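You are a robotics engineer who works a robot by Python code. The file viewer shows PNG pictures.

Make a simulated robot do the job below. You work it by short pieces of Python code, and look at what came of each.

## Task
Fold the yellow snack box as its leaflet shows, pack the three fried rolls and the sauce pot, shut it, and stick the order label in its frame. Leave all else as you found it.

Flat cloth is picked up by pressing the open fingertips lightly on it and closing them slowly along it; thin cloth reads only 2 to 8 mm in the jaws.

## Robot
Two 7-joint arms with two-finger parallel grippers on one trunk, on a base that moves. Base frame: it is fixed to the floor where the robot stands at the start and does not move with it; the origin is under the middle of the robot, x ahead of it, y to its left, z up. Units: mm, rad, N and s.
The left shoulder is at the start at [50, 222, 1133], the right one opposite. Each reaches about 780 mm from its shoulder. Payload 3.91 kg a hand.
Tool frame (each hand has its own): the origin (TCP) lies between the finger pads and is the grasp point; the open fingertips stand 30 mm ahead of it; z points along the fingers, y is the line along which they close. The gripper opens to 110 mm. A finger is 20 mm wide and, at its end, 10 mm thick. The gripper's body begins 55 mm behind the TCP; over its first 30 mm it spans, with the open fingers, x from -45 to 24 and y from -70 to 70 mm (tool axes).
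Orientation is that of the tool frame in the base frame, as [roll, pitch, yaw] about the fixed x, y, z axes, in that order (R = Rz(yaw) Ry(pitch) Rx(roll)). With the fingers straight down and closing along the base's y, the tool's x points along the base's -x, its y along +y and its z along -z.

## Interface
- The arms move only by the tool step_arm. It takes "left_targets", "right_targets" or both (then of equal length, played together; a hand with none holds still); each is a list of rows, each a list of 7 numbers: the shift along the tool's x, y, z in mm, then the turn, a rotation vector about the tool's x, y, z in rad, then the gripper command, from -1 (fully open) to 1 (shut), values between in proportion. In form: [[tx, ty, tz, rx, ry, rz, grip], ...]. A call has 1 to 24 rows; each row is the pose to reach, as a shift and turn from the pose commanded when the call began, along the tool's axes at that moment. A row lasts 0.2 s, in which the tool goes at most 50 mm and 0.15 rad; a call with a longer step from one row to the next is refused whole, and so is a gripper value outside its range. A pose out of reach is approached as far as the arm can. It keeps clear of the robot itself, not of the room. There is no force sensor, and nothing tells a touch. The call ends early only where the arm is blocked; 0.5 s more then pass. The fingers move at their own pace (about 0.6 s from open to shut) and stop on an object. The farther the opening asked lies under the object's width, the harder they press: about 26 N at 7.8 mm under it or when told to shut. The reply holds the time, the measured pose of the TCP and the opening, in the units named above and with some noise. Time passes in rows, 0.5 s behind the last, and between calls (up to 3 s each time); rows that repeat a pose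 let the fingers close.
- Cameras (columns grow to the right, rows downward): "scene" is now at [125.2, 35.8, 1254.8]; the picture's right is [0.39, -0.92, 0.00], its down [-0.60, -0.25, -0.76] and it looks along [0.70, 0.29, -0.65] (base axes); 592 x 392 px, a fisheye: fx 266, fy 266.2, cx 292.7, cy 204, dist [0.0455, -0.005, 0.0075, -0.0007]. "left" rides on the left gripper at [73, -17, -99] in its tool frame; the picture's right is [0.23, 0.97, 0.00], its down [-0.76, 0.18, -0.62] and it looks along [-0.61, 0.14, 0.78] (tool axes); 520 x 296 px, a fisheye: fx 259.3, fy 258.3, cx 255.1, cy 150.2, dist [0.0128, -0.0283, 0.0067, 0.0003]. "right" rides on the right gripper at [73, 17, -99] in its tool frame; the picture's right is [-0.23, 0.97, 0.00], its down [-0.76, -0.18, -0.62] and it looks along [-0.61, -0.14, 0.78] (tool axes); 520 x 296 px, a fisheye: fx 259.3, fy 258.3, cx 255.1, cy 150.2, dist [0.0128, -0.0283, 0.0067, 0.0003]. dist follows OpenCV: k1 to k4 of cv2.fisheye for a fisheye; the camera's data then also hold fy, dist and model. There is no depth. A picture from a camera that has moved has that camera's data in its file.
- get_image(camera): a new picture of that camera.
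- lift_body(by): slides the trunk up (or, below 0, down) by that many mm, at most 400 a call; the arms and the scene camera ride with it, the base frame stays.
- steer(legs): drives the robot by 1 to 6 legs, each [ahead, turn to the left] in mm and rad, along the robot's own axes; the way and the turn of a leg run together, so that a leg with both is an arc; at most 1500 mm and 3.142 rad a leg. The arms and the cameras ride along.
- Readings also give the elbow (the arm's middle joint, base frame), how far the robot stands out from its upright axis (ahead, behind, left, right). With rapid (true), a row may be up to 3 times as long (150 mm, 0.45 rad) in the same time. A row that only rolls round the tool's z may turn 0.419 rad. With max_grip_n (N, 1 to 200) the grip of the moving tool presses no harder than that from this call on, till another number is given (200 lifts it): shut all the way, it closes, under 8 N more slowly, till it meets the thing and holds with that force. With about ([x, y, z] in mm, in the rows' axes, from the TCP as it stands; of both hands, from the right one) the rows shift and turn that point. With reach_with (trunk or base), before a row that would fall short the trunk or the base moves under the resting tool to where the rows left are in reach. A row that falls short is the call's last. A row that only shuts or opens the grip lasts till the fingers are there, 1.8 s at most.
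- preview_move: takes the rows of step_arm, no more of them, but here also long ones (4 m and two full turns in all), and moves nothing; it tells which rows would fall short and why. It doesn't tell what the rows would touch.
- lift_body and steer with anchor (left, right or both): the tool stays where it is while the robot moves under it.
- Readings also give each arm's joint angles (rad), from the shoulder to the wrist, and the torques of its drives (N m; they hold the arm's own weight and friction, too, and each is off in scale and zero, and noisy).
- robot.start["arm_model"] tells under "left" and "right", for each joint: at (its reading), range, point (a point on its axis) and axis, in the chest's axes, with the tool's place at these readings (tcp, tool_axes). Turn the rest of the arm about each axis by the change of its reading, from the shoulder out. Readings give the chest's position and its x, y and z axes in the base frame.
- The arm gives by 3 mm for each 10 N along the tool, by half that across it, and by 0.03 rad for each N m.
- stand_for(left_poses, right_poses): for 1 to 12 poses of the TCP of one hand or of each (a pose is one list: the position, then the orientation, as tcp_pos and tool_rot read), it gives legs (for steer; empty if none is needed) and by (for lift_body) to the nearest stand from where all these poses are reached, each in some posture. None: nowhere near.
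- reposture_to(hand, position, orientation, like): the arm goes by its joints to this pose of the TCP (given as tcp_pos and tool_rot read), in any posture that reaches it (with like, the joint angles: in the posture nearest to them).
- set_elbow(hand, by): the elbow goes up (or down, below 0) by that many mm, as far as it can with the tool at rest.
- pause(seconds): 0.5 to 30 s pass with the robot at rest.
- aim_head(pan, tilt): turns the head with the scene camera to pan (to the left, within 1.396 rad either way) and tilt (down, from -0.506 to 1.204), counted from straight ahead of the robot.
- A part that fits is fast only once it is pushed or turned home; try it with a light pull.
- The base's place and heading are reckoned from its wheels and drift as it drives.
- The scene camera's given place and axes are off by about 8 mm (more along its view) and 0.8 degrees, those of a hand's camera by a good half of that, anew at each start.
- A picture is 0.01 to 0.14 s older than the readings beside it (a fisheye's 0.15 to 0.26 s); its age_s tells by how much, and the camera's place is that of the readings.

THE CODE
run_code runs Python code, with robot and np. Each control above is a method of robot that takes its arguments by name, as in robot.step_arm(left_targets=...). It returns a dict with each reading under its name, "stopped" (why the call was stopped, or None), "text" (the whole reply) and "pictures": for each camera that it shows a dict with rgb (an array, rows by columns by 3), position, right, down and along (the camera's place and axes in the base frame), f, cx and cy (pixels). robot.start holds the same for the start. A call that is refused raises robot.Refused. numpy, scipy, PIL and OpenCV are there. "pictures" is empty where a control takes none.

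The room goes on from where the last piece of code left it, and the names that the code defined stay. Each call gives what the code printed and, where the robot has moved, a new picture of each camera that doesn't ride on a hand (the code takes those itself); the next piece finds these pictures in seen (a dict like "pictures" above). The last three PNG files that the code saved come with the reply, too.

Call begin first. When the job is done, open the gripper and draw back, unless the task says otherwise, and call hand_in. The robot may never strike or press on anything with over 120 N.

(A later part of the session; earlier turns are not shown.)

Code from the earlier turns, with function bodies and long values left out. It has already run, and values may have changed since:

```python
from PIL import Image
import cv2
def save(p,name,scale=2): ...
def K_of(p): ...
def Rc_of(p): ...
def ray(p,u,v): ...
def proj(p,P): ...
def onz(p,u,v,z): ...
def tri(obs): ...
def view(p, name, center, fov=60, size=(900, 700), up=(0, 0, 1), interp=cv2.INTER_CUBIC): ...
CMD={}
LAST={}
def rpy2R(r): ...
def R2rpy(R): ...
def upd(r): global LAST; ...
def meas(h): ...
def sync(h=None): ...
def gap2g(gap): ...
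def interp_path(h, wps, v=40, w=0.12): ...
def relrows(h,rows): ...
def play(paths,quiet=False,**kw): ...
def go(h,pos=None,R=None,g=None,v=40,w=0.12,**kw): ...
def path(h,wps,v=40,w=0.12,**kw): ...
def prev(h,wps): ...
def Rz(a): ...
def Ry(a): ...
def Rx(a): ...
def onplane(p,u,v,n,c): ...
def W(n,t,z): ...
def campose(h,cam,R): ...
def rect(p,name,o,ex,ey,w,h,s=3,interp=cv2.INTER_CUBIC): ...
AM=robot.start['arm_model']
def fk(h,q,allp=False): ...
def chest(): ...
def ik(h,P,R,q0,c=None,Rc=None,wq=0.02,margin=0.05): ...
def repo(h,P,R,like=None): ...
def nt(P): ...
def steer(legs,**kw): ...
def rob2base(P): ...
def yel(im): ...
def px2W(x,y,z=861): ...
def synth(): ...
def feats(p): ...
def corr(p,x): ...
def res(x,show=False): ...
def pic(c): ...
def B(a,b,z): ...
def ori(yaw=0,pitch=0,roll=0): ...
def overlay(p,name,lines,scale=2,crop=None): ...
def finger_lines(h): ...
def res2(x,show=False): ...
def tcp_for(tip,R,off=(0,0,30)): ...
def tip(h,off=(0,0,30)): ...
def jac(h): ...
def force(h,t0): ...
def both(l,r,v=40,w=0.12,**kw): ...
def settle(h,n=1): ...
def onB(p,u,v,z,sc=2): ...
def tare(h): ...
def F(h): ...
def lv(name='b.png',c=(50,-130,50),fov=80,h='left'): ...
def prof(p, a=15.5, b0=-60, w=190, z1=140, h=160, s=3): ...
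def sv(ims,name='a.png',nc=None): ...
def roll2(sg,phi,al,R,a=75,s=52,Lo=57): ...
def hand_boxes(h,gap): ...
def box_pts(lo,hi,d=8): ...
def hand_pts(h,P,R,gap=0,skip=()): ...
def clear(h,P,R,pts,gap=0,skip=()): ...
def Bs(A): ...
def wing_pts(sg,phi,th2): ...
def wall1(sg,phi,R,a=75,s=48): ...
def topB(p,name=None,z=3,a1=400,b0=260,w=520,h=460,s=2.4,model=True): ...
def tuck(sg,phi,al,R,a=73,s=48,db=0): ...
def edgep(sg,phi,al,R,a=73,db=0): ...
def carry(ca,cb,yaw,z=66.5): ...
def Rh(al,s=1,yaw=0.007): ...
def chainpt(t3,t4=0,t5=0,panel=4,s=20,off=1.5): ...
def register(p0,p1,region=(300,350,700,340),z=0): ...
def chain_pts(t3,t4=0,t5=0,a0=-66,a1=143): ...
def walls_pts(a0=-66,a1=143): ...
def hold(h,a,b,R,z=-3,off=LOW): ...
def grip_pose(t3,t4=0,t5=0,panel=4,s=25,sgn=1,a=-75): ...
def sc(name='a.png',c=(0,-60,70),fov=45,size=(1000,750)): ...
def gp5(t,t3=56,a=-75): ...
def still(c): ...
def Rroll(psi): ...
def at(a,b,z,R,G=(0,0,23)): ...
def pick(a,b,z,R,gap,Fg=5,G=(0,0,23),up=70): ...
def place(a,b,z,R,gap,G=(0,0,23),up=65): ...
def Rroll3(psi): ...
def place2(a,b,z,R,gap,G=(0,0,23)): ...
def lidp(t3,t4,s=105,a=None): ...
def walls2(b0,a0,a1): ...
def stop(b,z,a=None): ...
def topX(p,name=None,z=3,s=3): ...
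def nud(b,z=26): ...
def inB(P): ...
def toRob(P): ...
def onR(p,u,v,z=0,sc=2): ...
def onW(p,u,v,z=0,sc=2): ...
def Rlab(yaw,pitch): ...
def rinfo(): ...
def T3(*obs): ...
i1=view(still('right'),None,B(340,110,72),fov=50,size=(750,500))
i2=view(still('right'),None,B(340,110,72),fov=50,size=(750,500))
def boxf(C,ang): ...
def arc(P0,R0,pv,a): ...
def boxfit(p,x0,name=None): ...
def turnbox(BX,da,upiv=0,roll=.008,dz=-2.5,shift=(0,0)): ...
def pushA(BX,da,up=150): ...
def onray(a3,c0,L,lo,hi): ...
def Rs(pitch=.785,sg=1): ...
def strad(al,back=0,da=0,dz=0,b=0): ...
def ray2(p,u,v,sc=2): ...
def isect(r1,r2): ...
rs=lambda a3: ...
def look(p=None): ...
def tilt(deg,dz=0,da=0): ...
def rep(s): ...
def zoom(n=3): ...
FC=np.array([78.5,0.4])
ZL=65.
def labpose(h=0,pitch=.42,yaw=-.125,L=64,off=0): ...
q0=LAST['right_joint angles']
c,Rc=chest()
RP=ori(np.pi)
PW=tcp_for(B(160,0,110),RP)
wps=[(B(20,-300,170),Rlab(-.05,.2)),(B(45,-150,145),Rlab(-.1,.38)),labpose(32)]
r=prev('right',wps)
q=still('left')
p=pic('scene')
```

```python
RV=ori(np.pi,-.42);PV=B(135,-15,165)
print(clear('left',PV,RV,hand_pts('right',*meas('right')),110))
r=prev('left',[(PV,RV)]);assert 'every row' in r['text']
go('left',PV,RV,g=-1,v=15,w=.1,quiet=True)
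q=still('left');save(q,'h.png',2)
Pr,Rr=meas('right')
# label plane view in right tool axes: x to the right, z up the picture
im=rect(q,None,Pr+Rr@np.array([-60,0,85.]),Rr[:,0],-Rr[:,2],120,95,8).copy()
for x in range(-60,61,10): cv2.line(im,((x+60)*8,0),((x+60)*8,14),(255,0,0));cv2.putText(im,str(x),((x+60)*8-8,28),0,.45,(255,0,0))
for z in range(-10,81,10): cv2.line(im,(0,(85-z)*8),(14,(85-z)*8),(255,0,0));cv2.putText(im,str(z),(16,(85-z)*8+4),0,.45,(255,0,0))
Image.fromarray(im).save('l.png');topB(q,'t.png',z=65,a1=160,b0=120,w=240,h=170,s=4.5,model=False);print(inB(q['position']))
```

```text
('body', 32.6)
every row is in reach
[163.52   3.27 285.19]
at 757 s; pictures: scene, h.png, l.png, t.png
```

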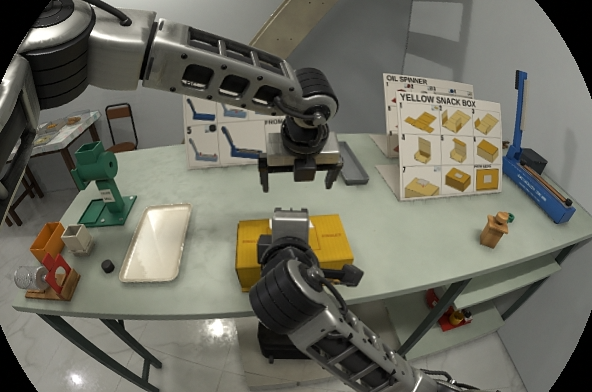

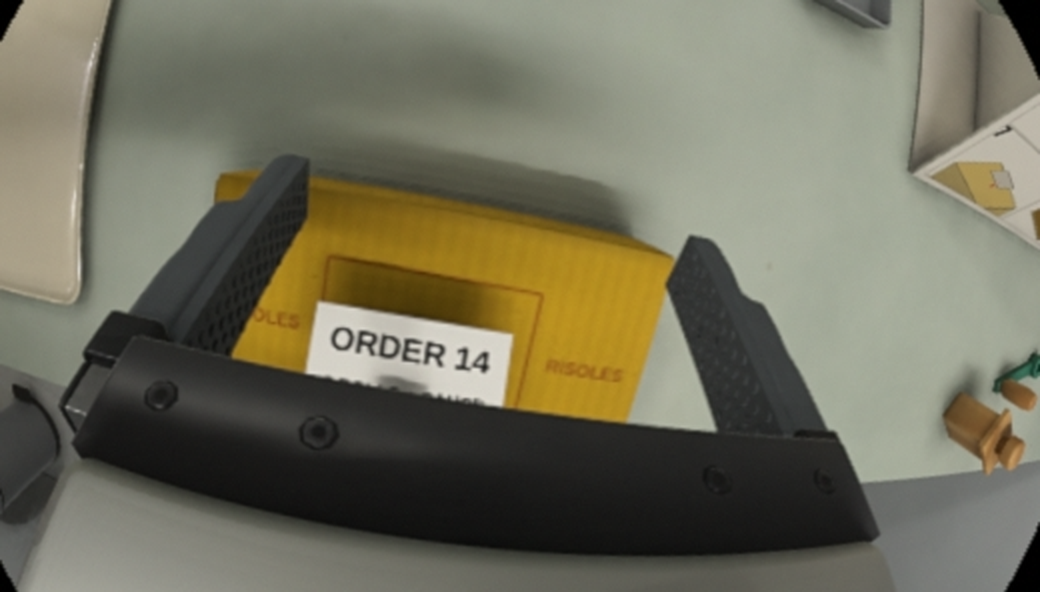

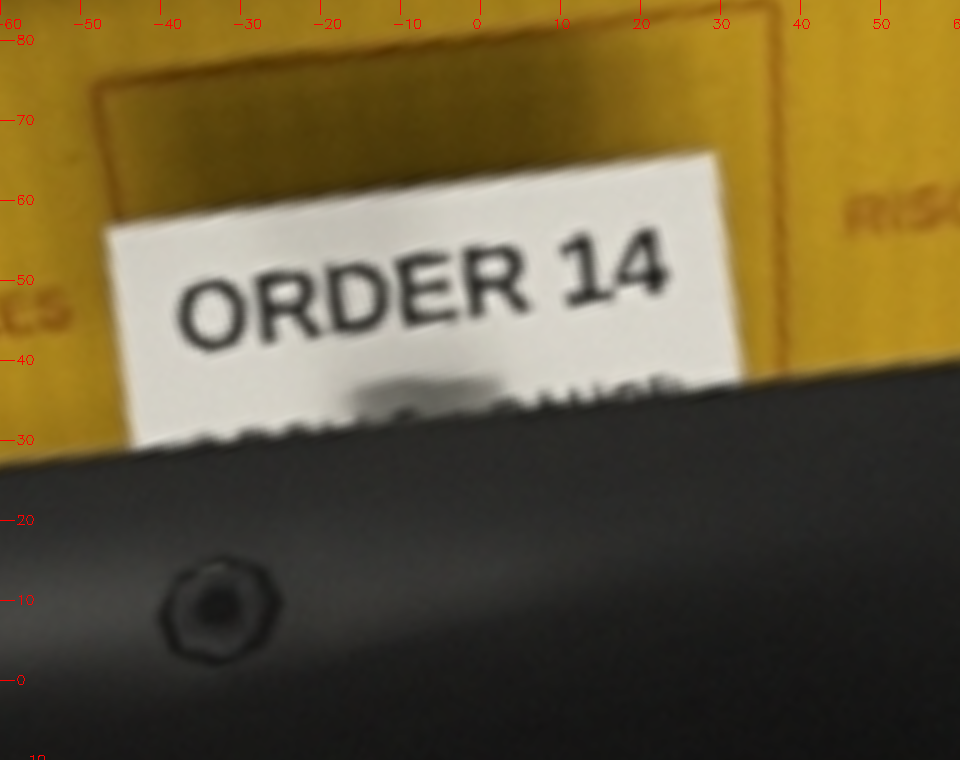

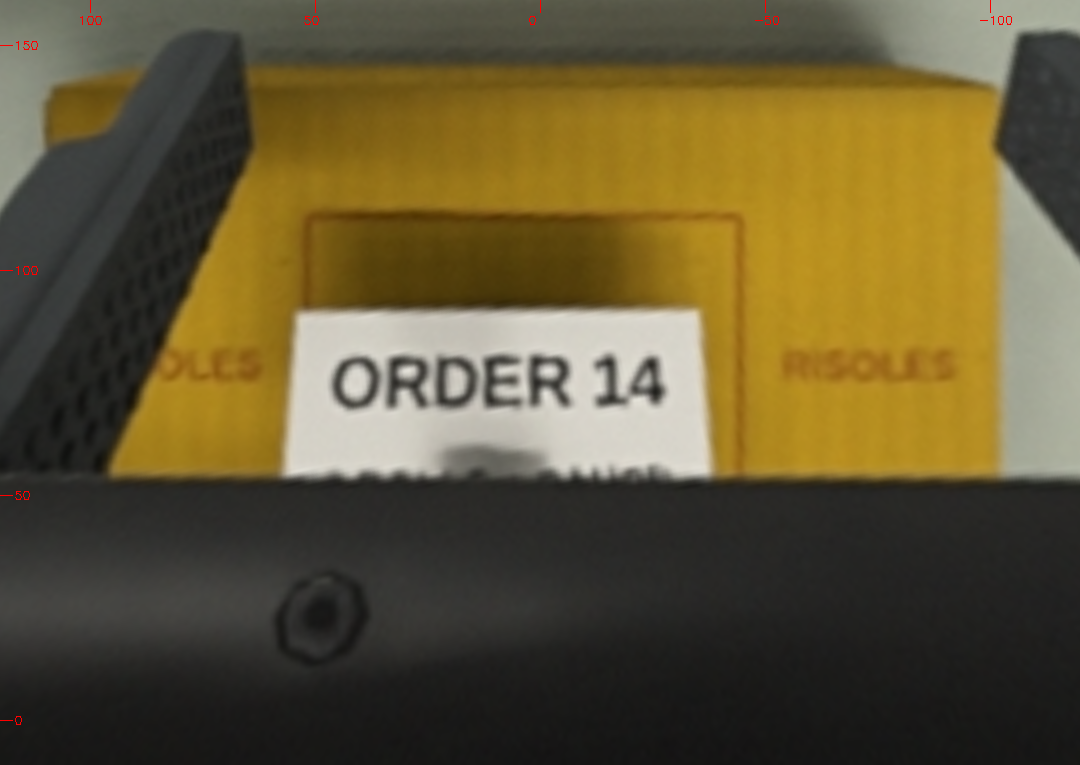

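```python
ang=.125;M=np.stack([[np.cos(ang),0,np.sin(ang)],[0,1,0],[-np.sin(ang),0,np.cos(ang)]],1);ED=np.array([-8.55,0,61.4])
TG=np.array([104.8,2.8])
def labpose(h=0,pitch=.45,yaw=0.002):
    R=Rlab(yaw,pitch)@M.T;return B(*TG,ZL+h)-R@ED,R
hp=inB(hand_pts('right',*labpose(0),0));m=hp[:,0]>5;print('lowest over box',hp[m][:,2].min(),'lowest',hp[:,2].min(),hp[hp[:,2]<66][:,0].max())
r=prev('right',[labpose(20),labpose(0)]);assert 'every row' in r['text']
path('right',[labpose(20),labpose(5)],v=6,w=.04);settle('right');print(tip('right',ED))
go('left',B(120,-15,160),ori(np.pi,-.45),v=10,quiet=True)
q=still('left');topB(q,'t.png',z=65,a1=150,b0=90,w=180,h=120,s=6,model=False);print(inB(q['position']));save(pic('right'),'r.png',2)
```

```text
lowest over box 69.46825077076551 lowest 50.22700421268439 -18.486836068084934
every row is in reach
right at [396.1 703.4 954.2] err [ 0.32 -1.89 -2.26] rerr(mrad) [ 5.72  4.13 -1.81] gap 0.0 t 758.1
[103.48   2.9   70.61]
[145.04   4.91 282.64]
at 760 s; pictures: scene, t.png, r.png
```

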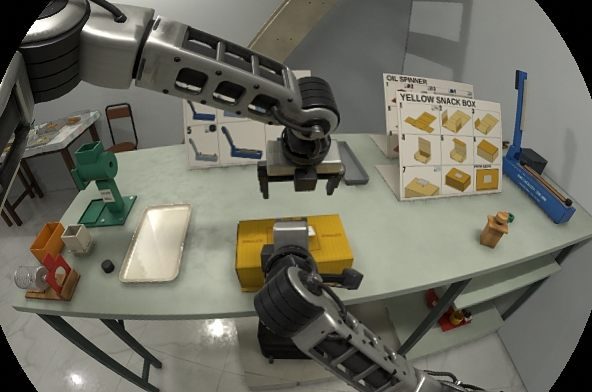

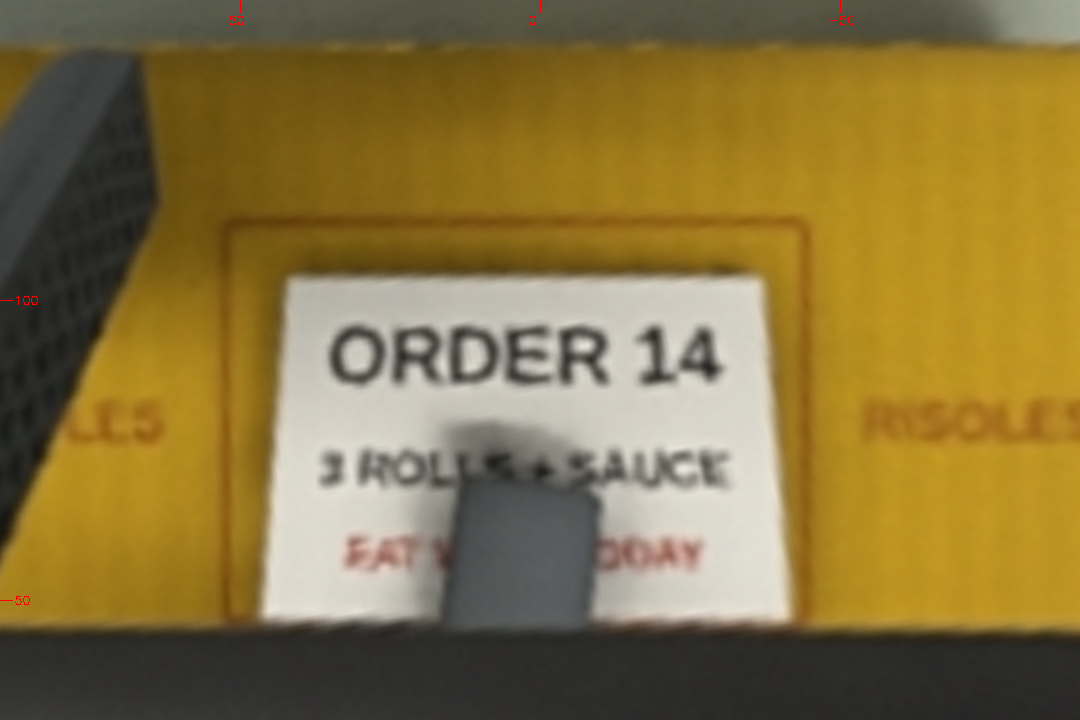

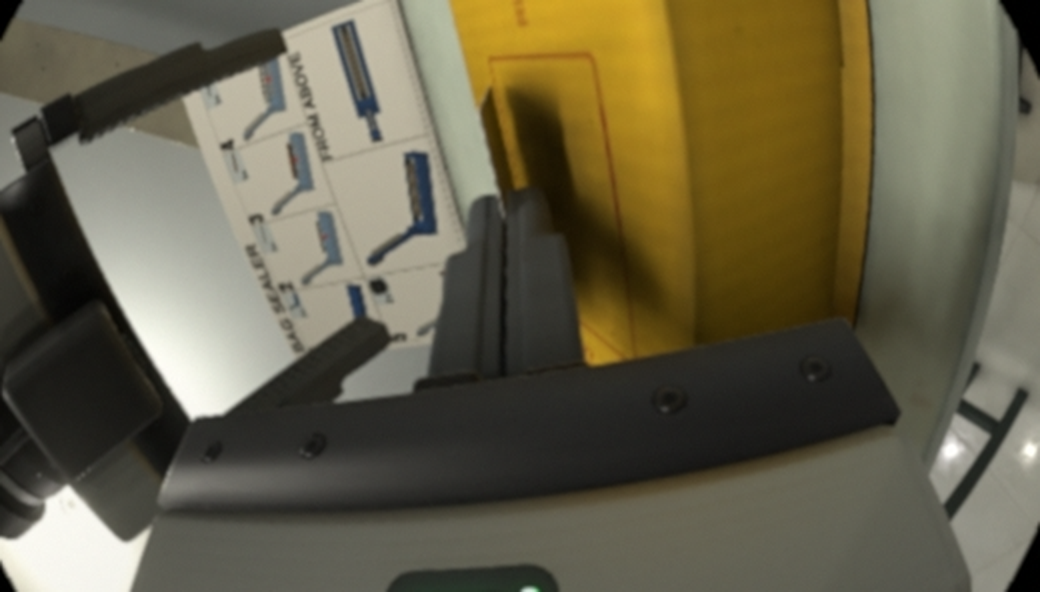

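```python
TG=np.array([105.7,3.9]);tare('right')
for h in(3,1,-.5):
    go('right',*labpose(h),v=2,quiet=True);print(h,tip('right',ED),F('right'))
q=still('left');topB(q,'t.png',z=65,a1=150,b0=90,w=180,h=120,s=6,model=False);save(pic('right'),'r.png',2)
```

```text
3 [106.05   4.07  69.43] [-0.4 -0.3  0. ]
1 [104.66   3.5   66.73] [ 0.4 -0.  -0.3]
-0.5 [106.43   5.1   65.53] [-0.7 -0.   0. ]
at 762 s; pictures: scene, t.png, r.png
```

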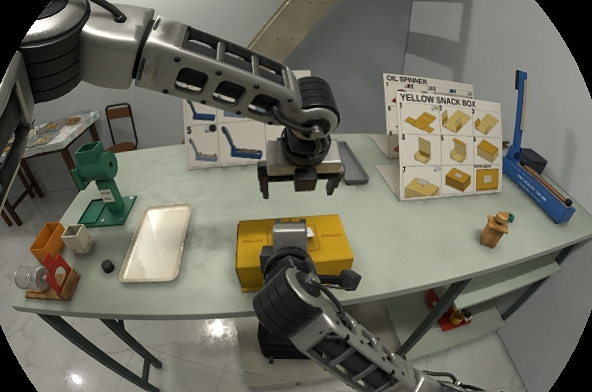

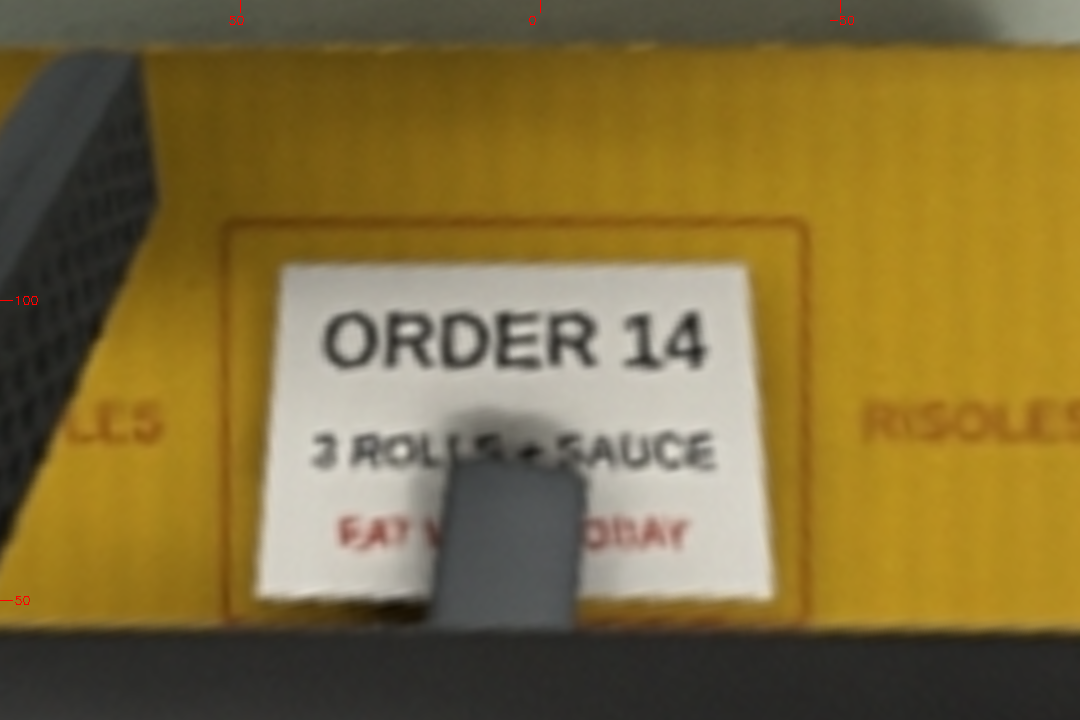

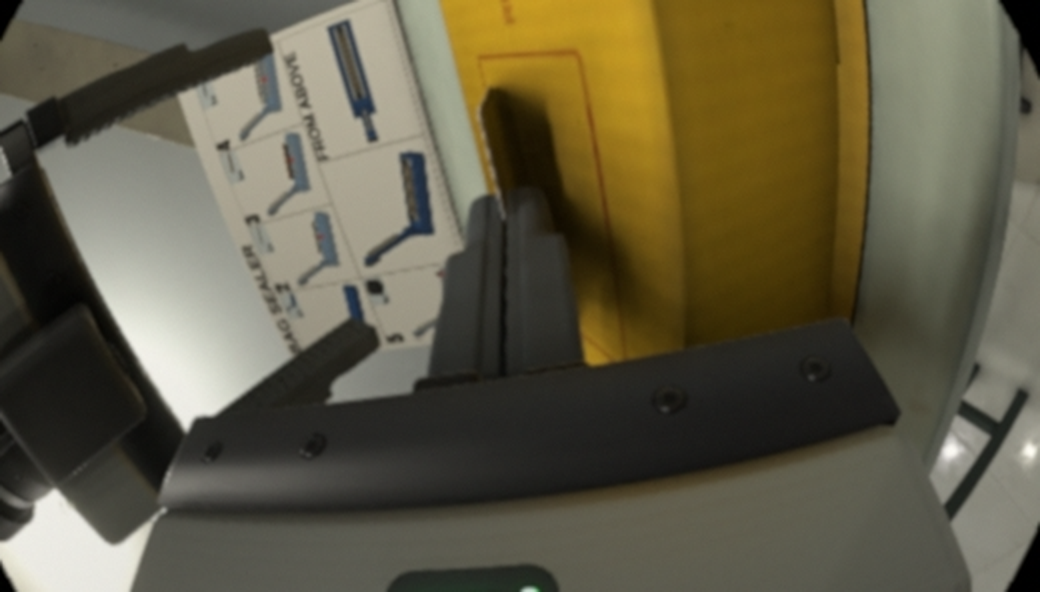

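```python
go('right',*labpose(-1.2),v=2,quiet=True);print(tip('right',ED),F('right'))
pin=lambda z,a=110.5,b=3:(tcp_for(B(a,b,z),RP),RP)
print(clear('left',*pin(66),hand_pts('right',*meas('right'),8)))
r=prev('left',[pin(115,125),pin(80),pin(64)]);assert 'every row' in r['text']
go('left',g=1,quiet=True)
path('left',[pin(115,125),pin(85),pin(75)],v=12,w=.1,quiet=True);settle('left');tare('left');tare('right');print(tip('left'),LAST['left_finger_gap'])
for z in(71,69,67.5,66.5,65.5):
    go('left',*pin(z),v=2,quiet=True);f=F('left');print(z,tip('left'),f,tip('right',ED),F('right'))
    if f[2]>1.8: break
zp=z
q=still('left');save(q,'h.png',2);save(pic('right'),'r.png',2)
```

```text
[106.51   5.61  65.24] [ 0.6 -0.6  0.6]
('F-', 13.7)
every row is in reach
[111.96   4.43  76.2 ] 0.1
71 [111.82   2.71  70.6 ] [0.1 0.5 0.1] [104.73   4.38  66.44] [ 0.5  0.1 -0.2]
69 [111.96   4.43  70.  ] [-0.2  0.7  1.1] [104.73   4.38  66.44] [ 0.2 -0.1  0. ]
67.5 [110.54   3.35  69.  ] [0.2 0.3 0.4] [104.73   4.38  66.34] [-0.5  0.   0.2]
66.5 [110.61   3.23  68.9 ] [-0.4  0.8  3. ] [104.73   4.38  66.34] [-0.  -0.  -0.2]
at 769 s; pictures: scene, h.png, r.png
```

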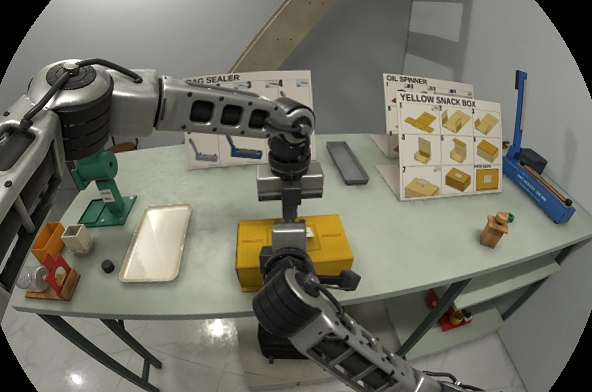

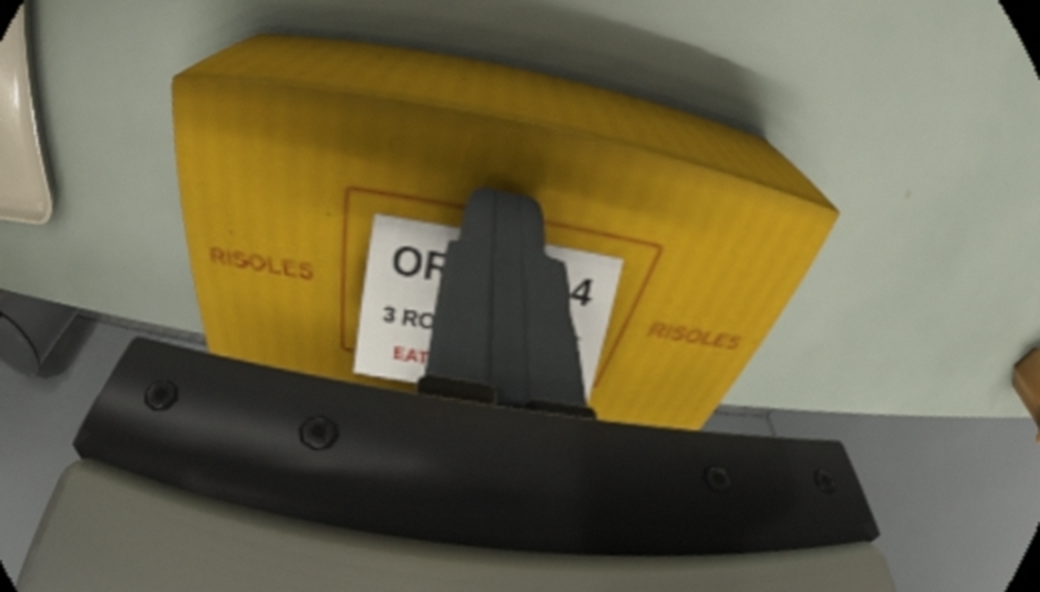

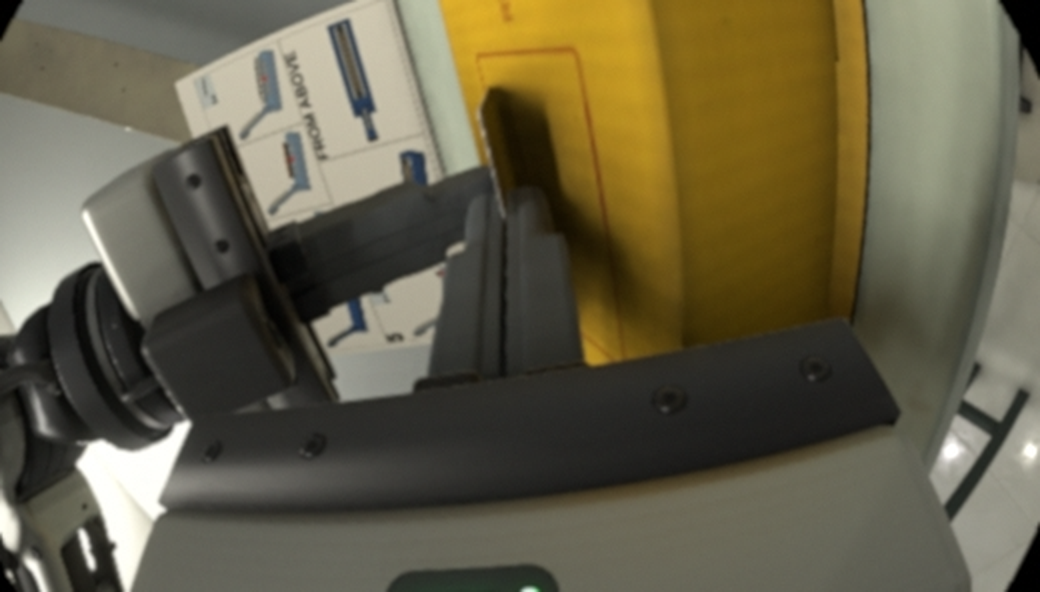

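```python
Pr,Rr=CMD['right'];up=-Rr[:,1]
go('right',Pr+up*1.5,g=gap2g(6),quiet=True);print(LAST['right_finger_gap'],F('right'),F('left'))
ims=[]
def lk():
    q=still('left');return topB(q,None,z=65,a1=130,b0=70,w=140,h=100,s=4,model=False)
ims.append(lk())
for d in(10,26):
    go('right',Pr+up*1.5-Rr[:,2]*d,v=3,quiet=True);print(d,F('right'),F('left'),tip('left'));ims.append(lk())
sv(ims,'t.png',nc=2);save(pic('right'),'r.png',2)
```

```text
5.9 [ 0.3  0.1 -1. ] [0.3 0.2 2.4]
10 [ 1.5  0.1 -1.6] [0.4 0.5 3.2] [110.54   3.35  68.6 ]
26 [ 1.9  0.1 -1.6] [-0.   0.6 -0.1] [111.67   2.54  67.6 ]
at 774 s; pictures: scene, t.png, r.png
```

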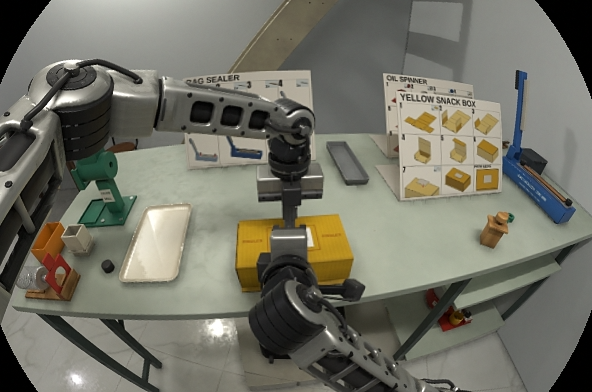

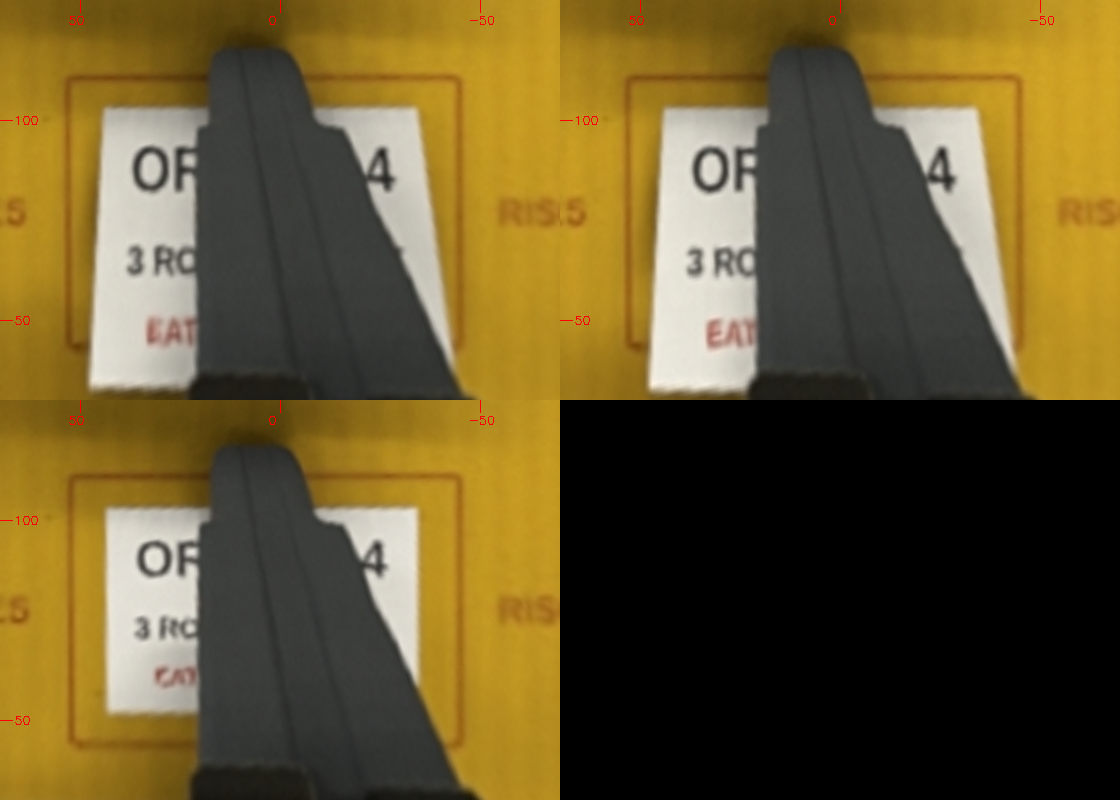

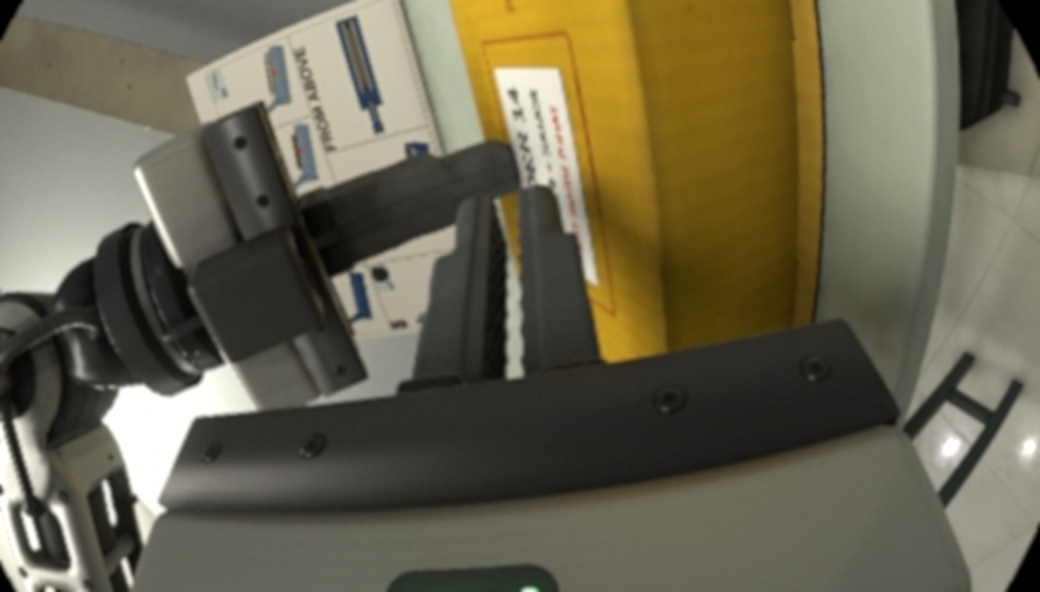

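```python
Pr,Rr=CMD['right']
wps=[(Pr+[0,0,35],Rr),(B(30,-150,160),Rlab(-.1,.35)),(B(10,-310,185),Rlab(-.1,.15))]
r=prev('right',wps);assert 'every row' in r['text']
path('right',wps,v=20,w=.08,quiet=True)
def press(a,b,z=60.5,t=1.):
    path('left',[pin(74,a,b)],v=12,quiet=True);tare('left');go('left',*pin(z,a,b),v=3,quiet=True);upd(robot.pause(seconds=t));print((a,b),tip('left'),F('left'))
    go('left',*pin(74,a,b),v=5,quiet=True)
go('left',*pin(75),v=4,quiet=True)
press(78.5,2,t=2)
q=still('left');topB(q,'t.png',z=65,a1=140,b0=110,w=220,h=130,s=4.5,model=False)
```

```text
every row is in reach
(78.5, 2) [79.62  1.71 65.8 ] [-1.5  0.3 10.7]
at 785 s; pictures: scene, t.png
```

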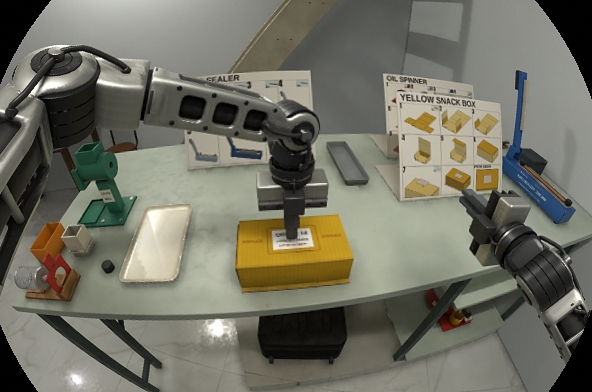

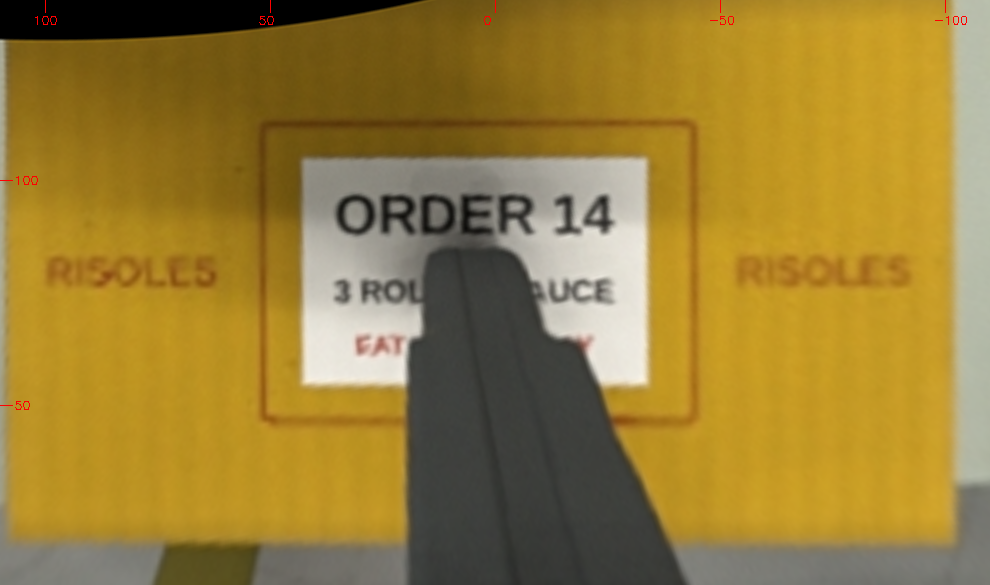

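```python
for a,b in[(94,30),(63,30),(63,3),(63,-25),(94,-25),(94,3),(78.5,17),(78.5,-12)]: press(a,b,z=60.5,t=.8)
go('left',*pin(95,90,2),v=10,quiet=True)
q=still('left');topB(q,'t.png',z=65,a1=140,b0=110,w=220,h=130,s=4.5,model=False)
```

```text
(94, 30) [95.34 29.61 66.9 ] [-1.9 -0.1 10.4]
(63, 30) [65.01 30.65 66.2 ] [-1.6  2.  10.6]
(63, 3) [65.62  2.01 67.3 ] [-0.3  1.2  8.8]
(63, -25) [ 64.2  -26.54  65.9 ] [ 1.4 -0.7  7.1]
(94, -25) [ 94.89 -25.57  66.1 ] [-0.7  1.5  9.5]
(94, 3) [95.58  3.92 66.7 ] [-1.3  1.3  9. ]
(78.5, 17) [79.3  16.61 66.6 ] [-1.  -0.1 10.7]
(78.5, -12) [ 80.31 -13.22  65.6 ] [-0.1  1.1  8.6]
at 819 s; pictures: scene, t.png
```

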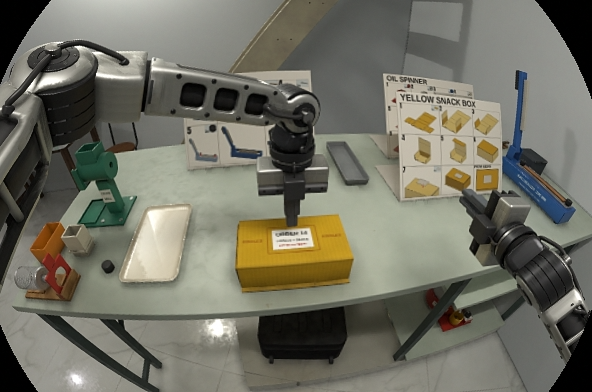

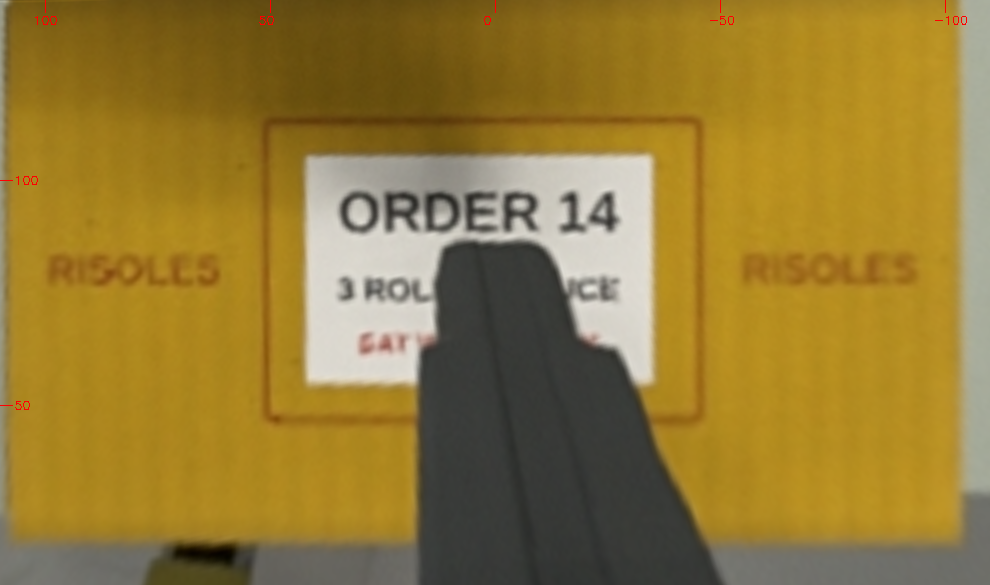

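```python
def marg(name=None):
    q=still('left');im=topB(q,None,z=65,a1=140,b0=110,w=220,h=130,s=4.5,model=False)
    f=im.astype(float);row=f[int((140-101)*4.5):int((140-97)*4.5)].mean(0)
    w=np.where(row[:,2]>.6*np.percentile(row[:,2],95))[0];g=row[:,1]/row[:,0]
    l=w[0]-80+np.argmin(g[w[0]-80:w[0]-10]);r_=w[-1]+10+np.argmin(g[w[-1]+10:w[-1]+80])
    print('left margin %.1f right margin %.1f frame b %.1f'%((w[0]-l)/4.5,(r_-w[-1])/4.5,110-(l+r_)/9));return im
go('left',*pin(74,76,5),v=10,quiet=True);i1=marg();tare('left')
go('left',*pin(63.5,76,5),v=3,quiet=True);print(tip('left'),F('left'))
go('left',*pin(63.5,76,-1),v=1.5,quiet=True);print(tip('left'),F('left'))
go('left',*pin(74,76,0),v=4,quiet=True);go('left',*pin(74,76,5),v=4,quiet=True);i2=marg();sv([i1,i2],'t.png',nc=1)
```

```text
Traceback (most recent call last):
  File "code171", line 7, in <module>
    go('left',*pin(74,76,5),v=10,quiet=True);i1=marg();tare('left')
                                                ~~~~^^
  File "code171", line 5, in marg
    l=w[0]-80+np.argmin(g[w[0]-80:w[0]-10]);r_=w[-1]+10+np.argmin(g[w[-1]+10:w[-1]+80])
                                                        ~~~~~~~~~^^^^^^^^^^^^^^^^^^^^^^
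ValueError: attempt to get argmin of an empty sequence
at 820 s; pictures: scene
```

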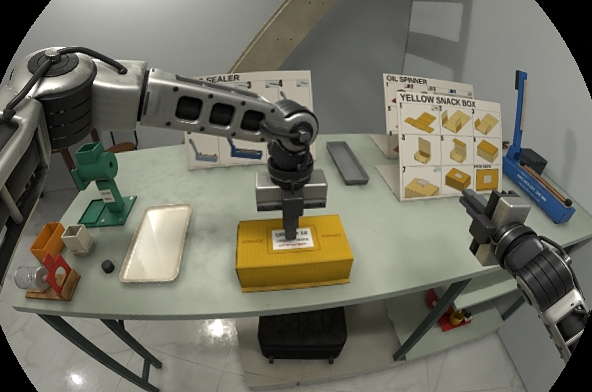

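```python
def marg(name=None):
    q=still('left');im=topB(q,None,z=65,a1=125,b0=75,w=150,h=90,s=6,model=False)
    f=im.astype(float);row=f[int((125-102)*6):int((125-98)*6)].mean(0);row[:70]=row[70];
    w=np.where(row[:,2]>.55*np.percentile(row[:,2],90))[0];g=row[:,1]/row[:,0]
    l=w[0]-100+np.argmin(g[w[0]-100:w[0]-12]);r_=w[-1]+12+np.argmin(g[w[-1]+12:w[-1]+100])
    print('left margin %.1f right margin %.1f frame b %.1f'%((w[0]-l)/6,(r_-w[-1])/6,75-(l+r_)/12));return im
i1=marg();tare('left')
go('left',*pin(63.5,76,5),v=3,quiet=True);print(tip('left'),F('left'))
go('left',*pin(63.5,76,-1),v=1.5,quiet=True);print(tip('left'),F('left'))
go('left',*pin(74,76,0),v=4,quiet=True);go('left',*pin(74,76,5),v=4,quiet=True);i2=marg();sv([i1,i2],'t.png',nc=1)
```

```text
left margin 9.0 right margin 10.3 frame b 4.5
[76.23  4.33 66.3 ] [-1.6  0.8  4. ]
[77.31  0.44 66.3 ] [-0.5  2.6  4.8]
left margin 9.2 right margin 10.3 frame b -0.1
at 825 s; pictures: scene, t.png
```

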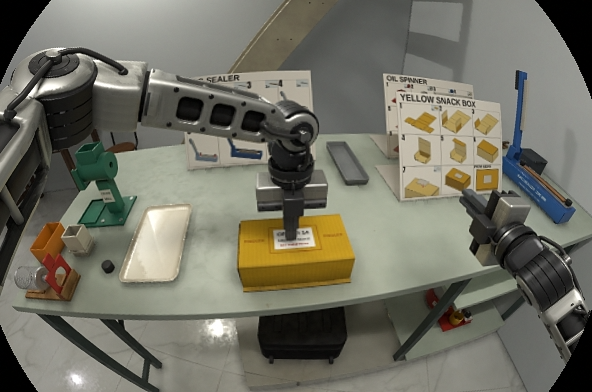

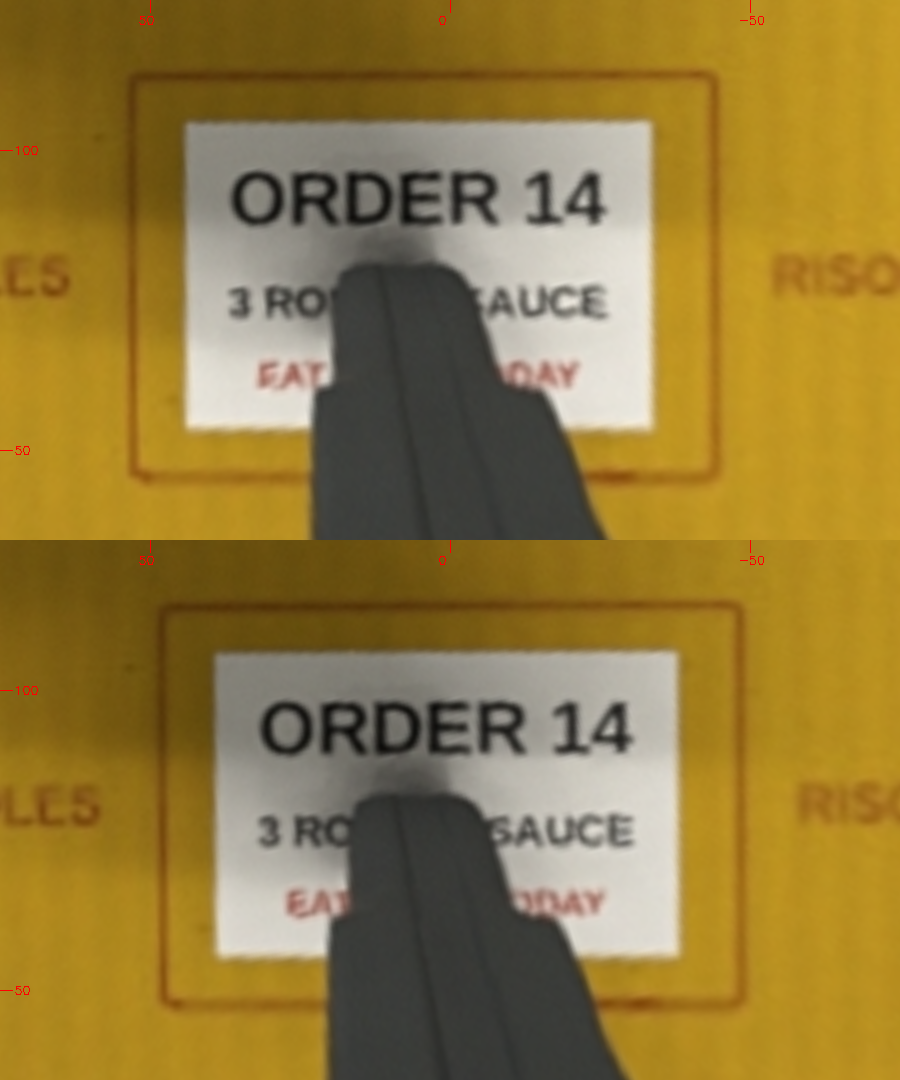

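```python
go('left',*pin(130,76,5),v=15,quiet=True)
go('left',B(60,10,170),ori(1.6),v=25,w=.14,quiet=True)
Rv=ori(0,0.45);wps=[(B(10,15,165),ori(.3,.2),-1),(B(0,15,125),Rv)]
r=prev('left',wps);assert 'every row' in r['text']
path('left',wps,v=25,w=.14,quiet=True)
q=still('left');Image.fromarray(q['rgb'][::-1,::-1]).resize((1040,592),Image.BICUBIC).save('h.png')
im=topB(q,None,z=3,a1=45,b0=115,w=230,h=50,s=5,model=False).astype(float);Image.fromarray(np.clip((im/255)**.65*300,0,255).astype(np.uint8)).save('t.png')
wps=[(B(-10,60,220),ori(0,.3)),(B(-30,240,300),ori(0,0))]
r=prev('left',wps);assert 'every row' in r['text']
path('left',wps,v=30,quiet=True)
go('right',CMD['right'][0]+[0,0,30],g=-1,quiet=True,max_grip_n=200)
upd(robot.pause(seconds=8))
p=pic('scene');view(p,'a.png',B(70,0,40),fov=38,size=(1100,750));print(LAST['left_finger_gap'],LAST['right_finger_gap'])
```

```text
every row is in reach
every row is in reach
109.8 109.9
at 844 s; pictures: scene, h.png, t.png, a.png
```

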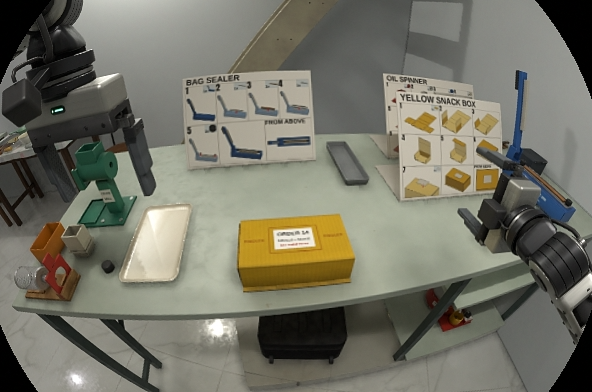

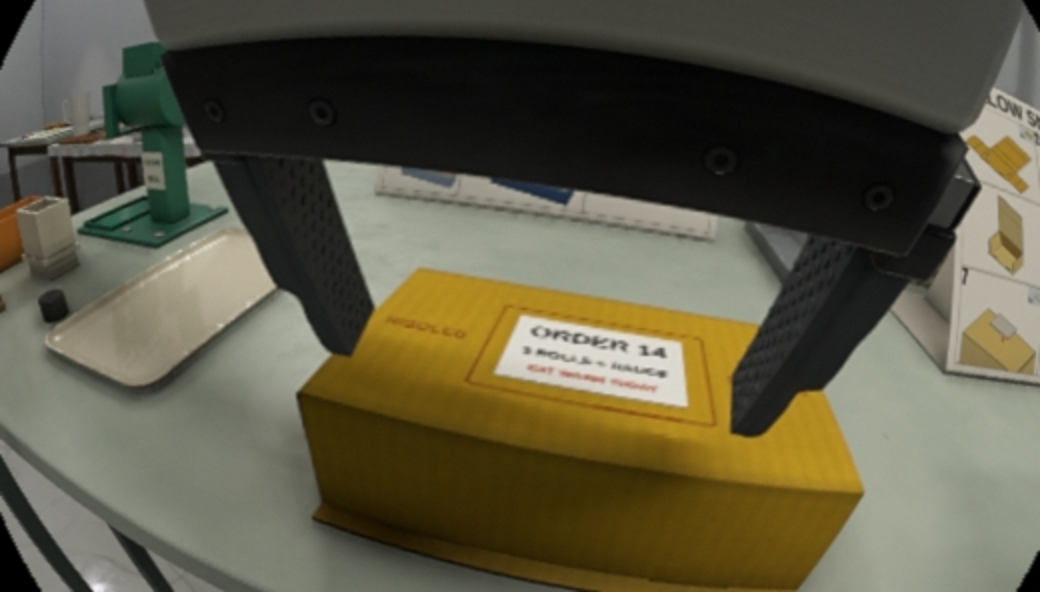

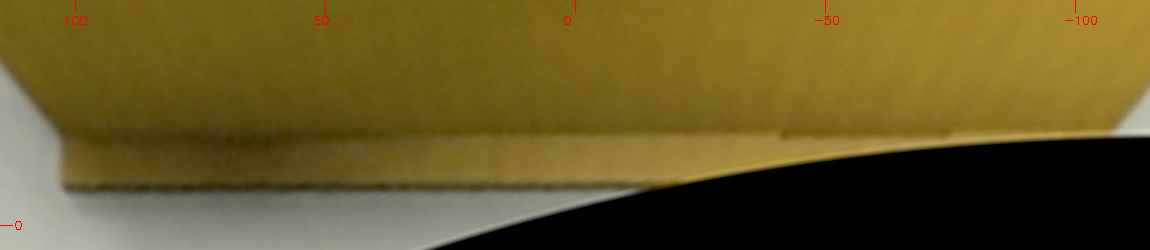

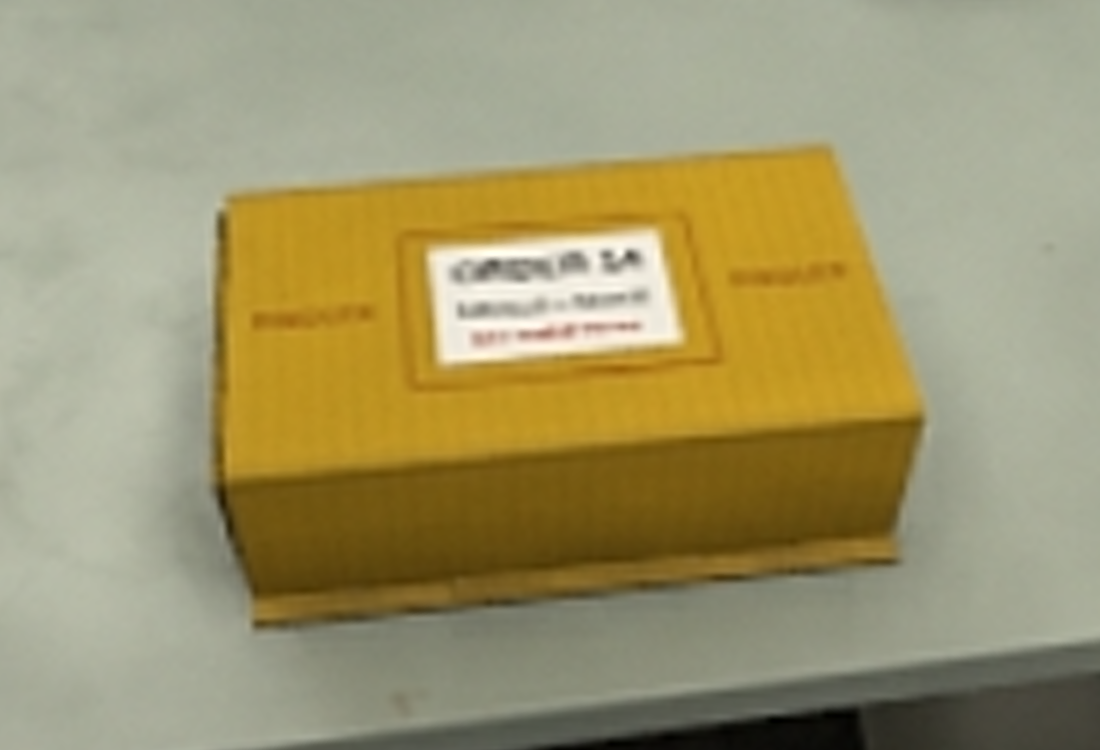

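```python
Rv=ori(-.6,.3);P=B(30,215,170)
r=prev('left',[(P,Rv)]);assert 'every row' in r['text']
print(inB(hand_pts('left',P,Rv,110)).min(0))
go('left',P,Rv,v=25,quiet=True);q=still('left')
view(q,'h.png',B(75,95,35),fov=45,size=(1000,700));save(q,'q.png',2)
go('left',B(-40,240,300),ori(0),v=30,quiet=True);upd(robot.pause(seconds=3))
```

```text
every row is in reach
[-111.23  142.13  138.38]
at 851 s; pictures: scene, h.png, q.png
```

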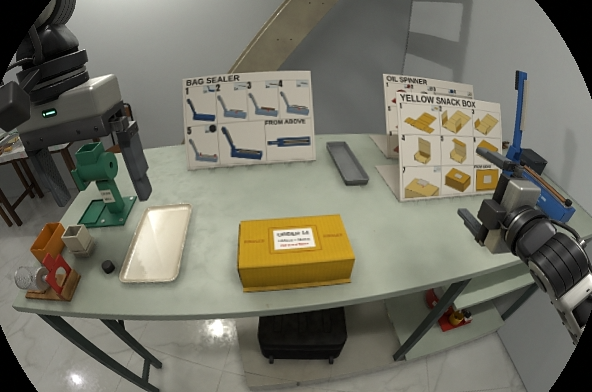

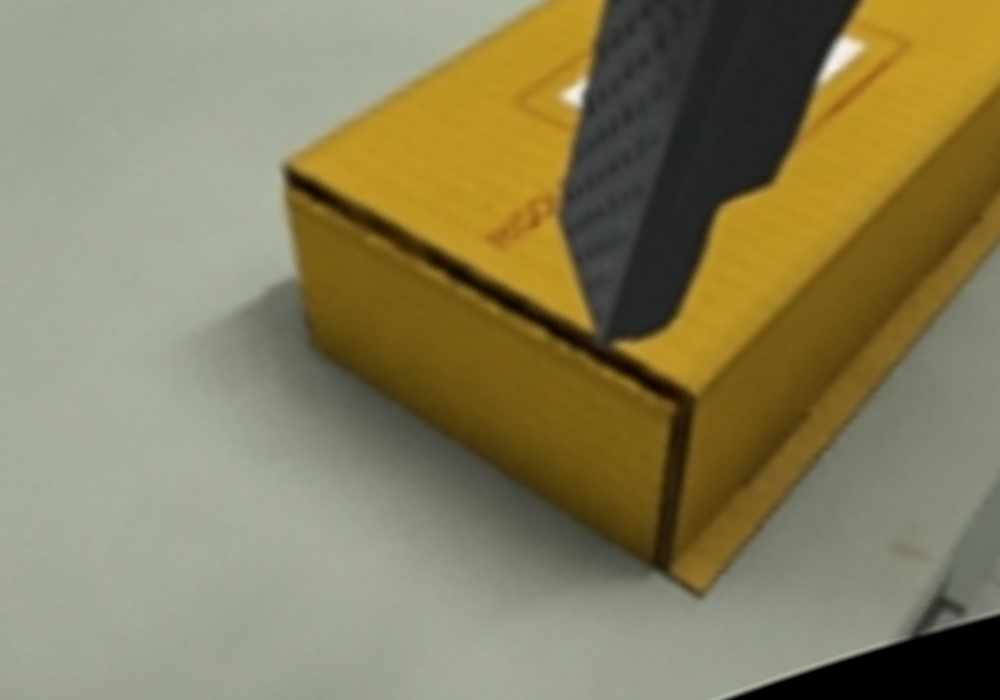

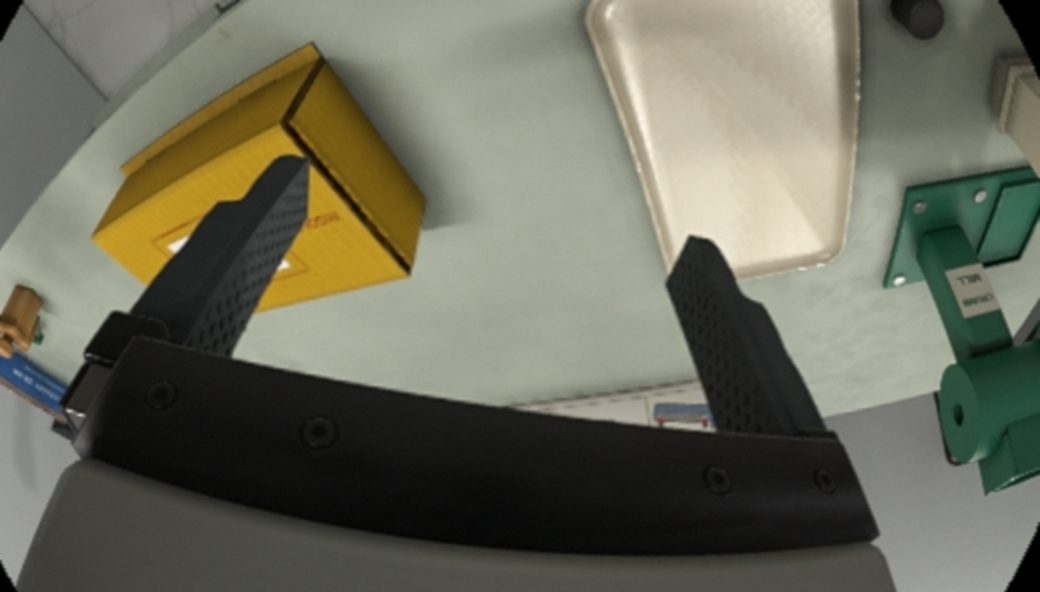

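Request:
hand_in()

```text
Handed in.
```

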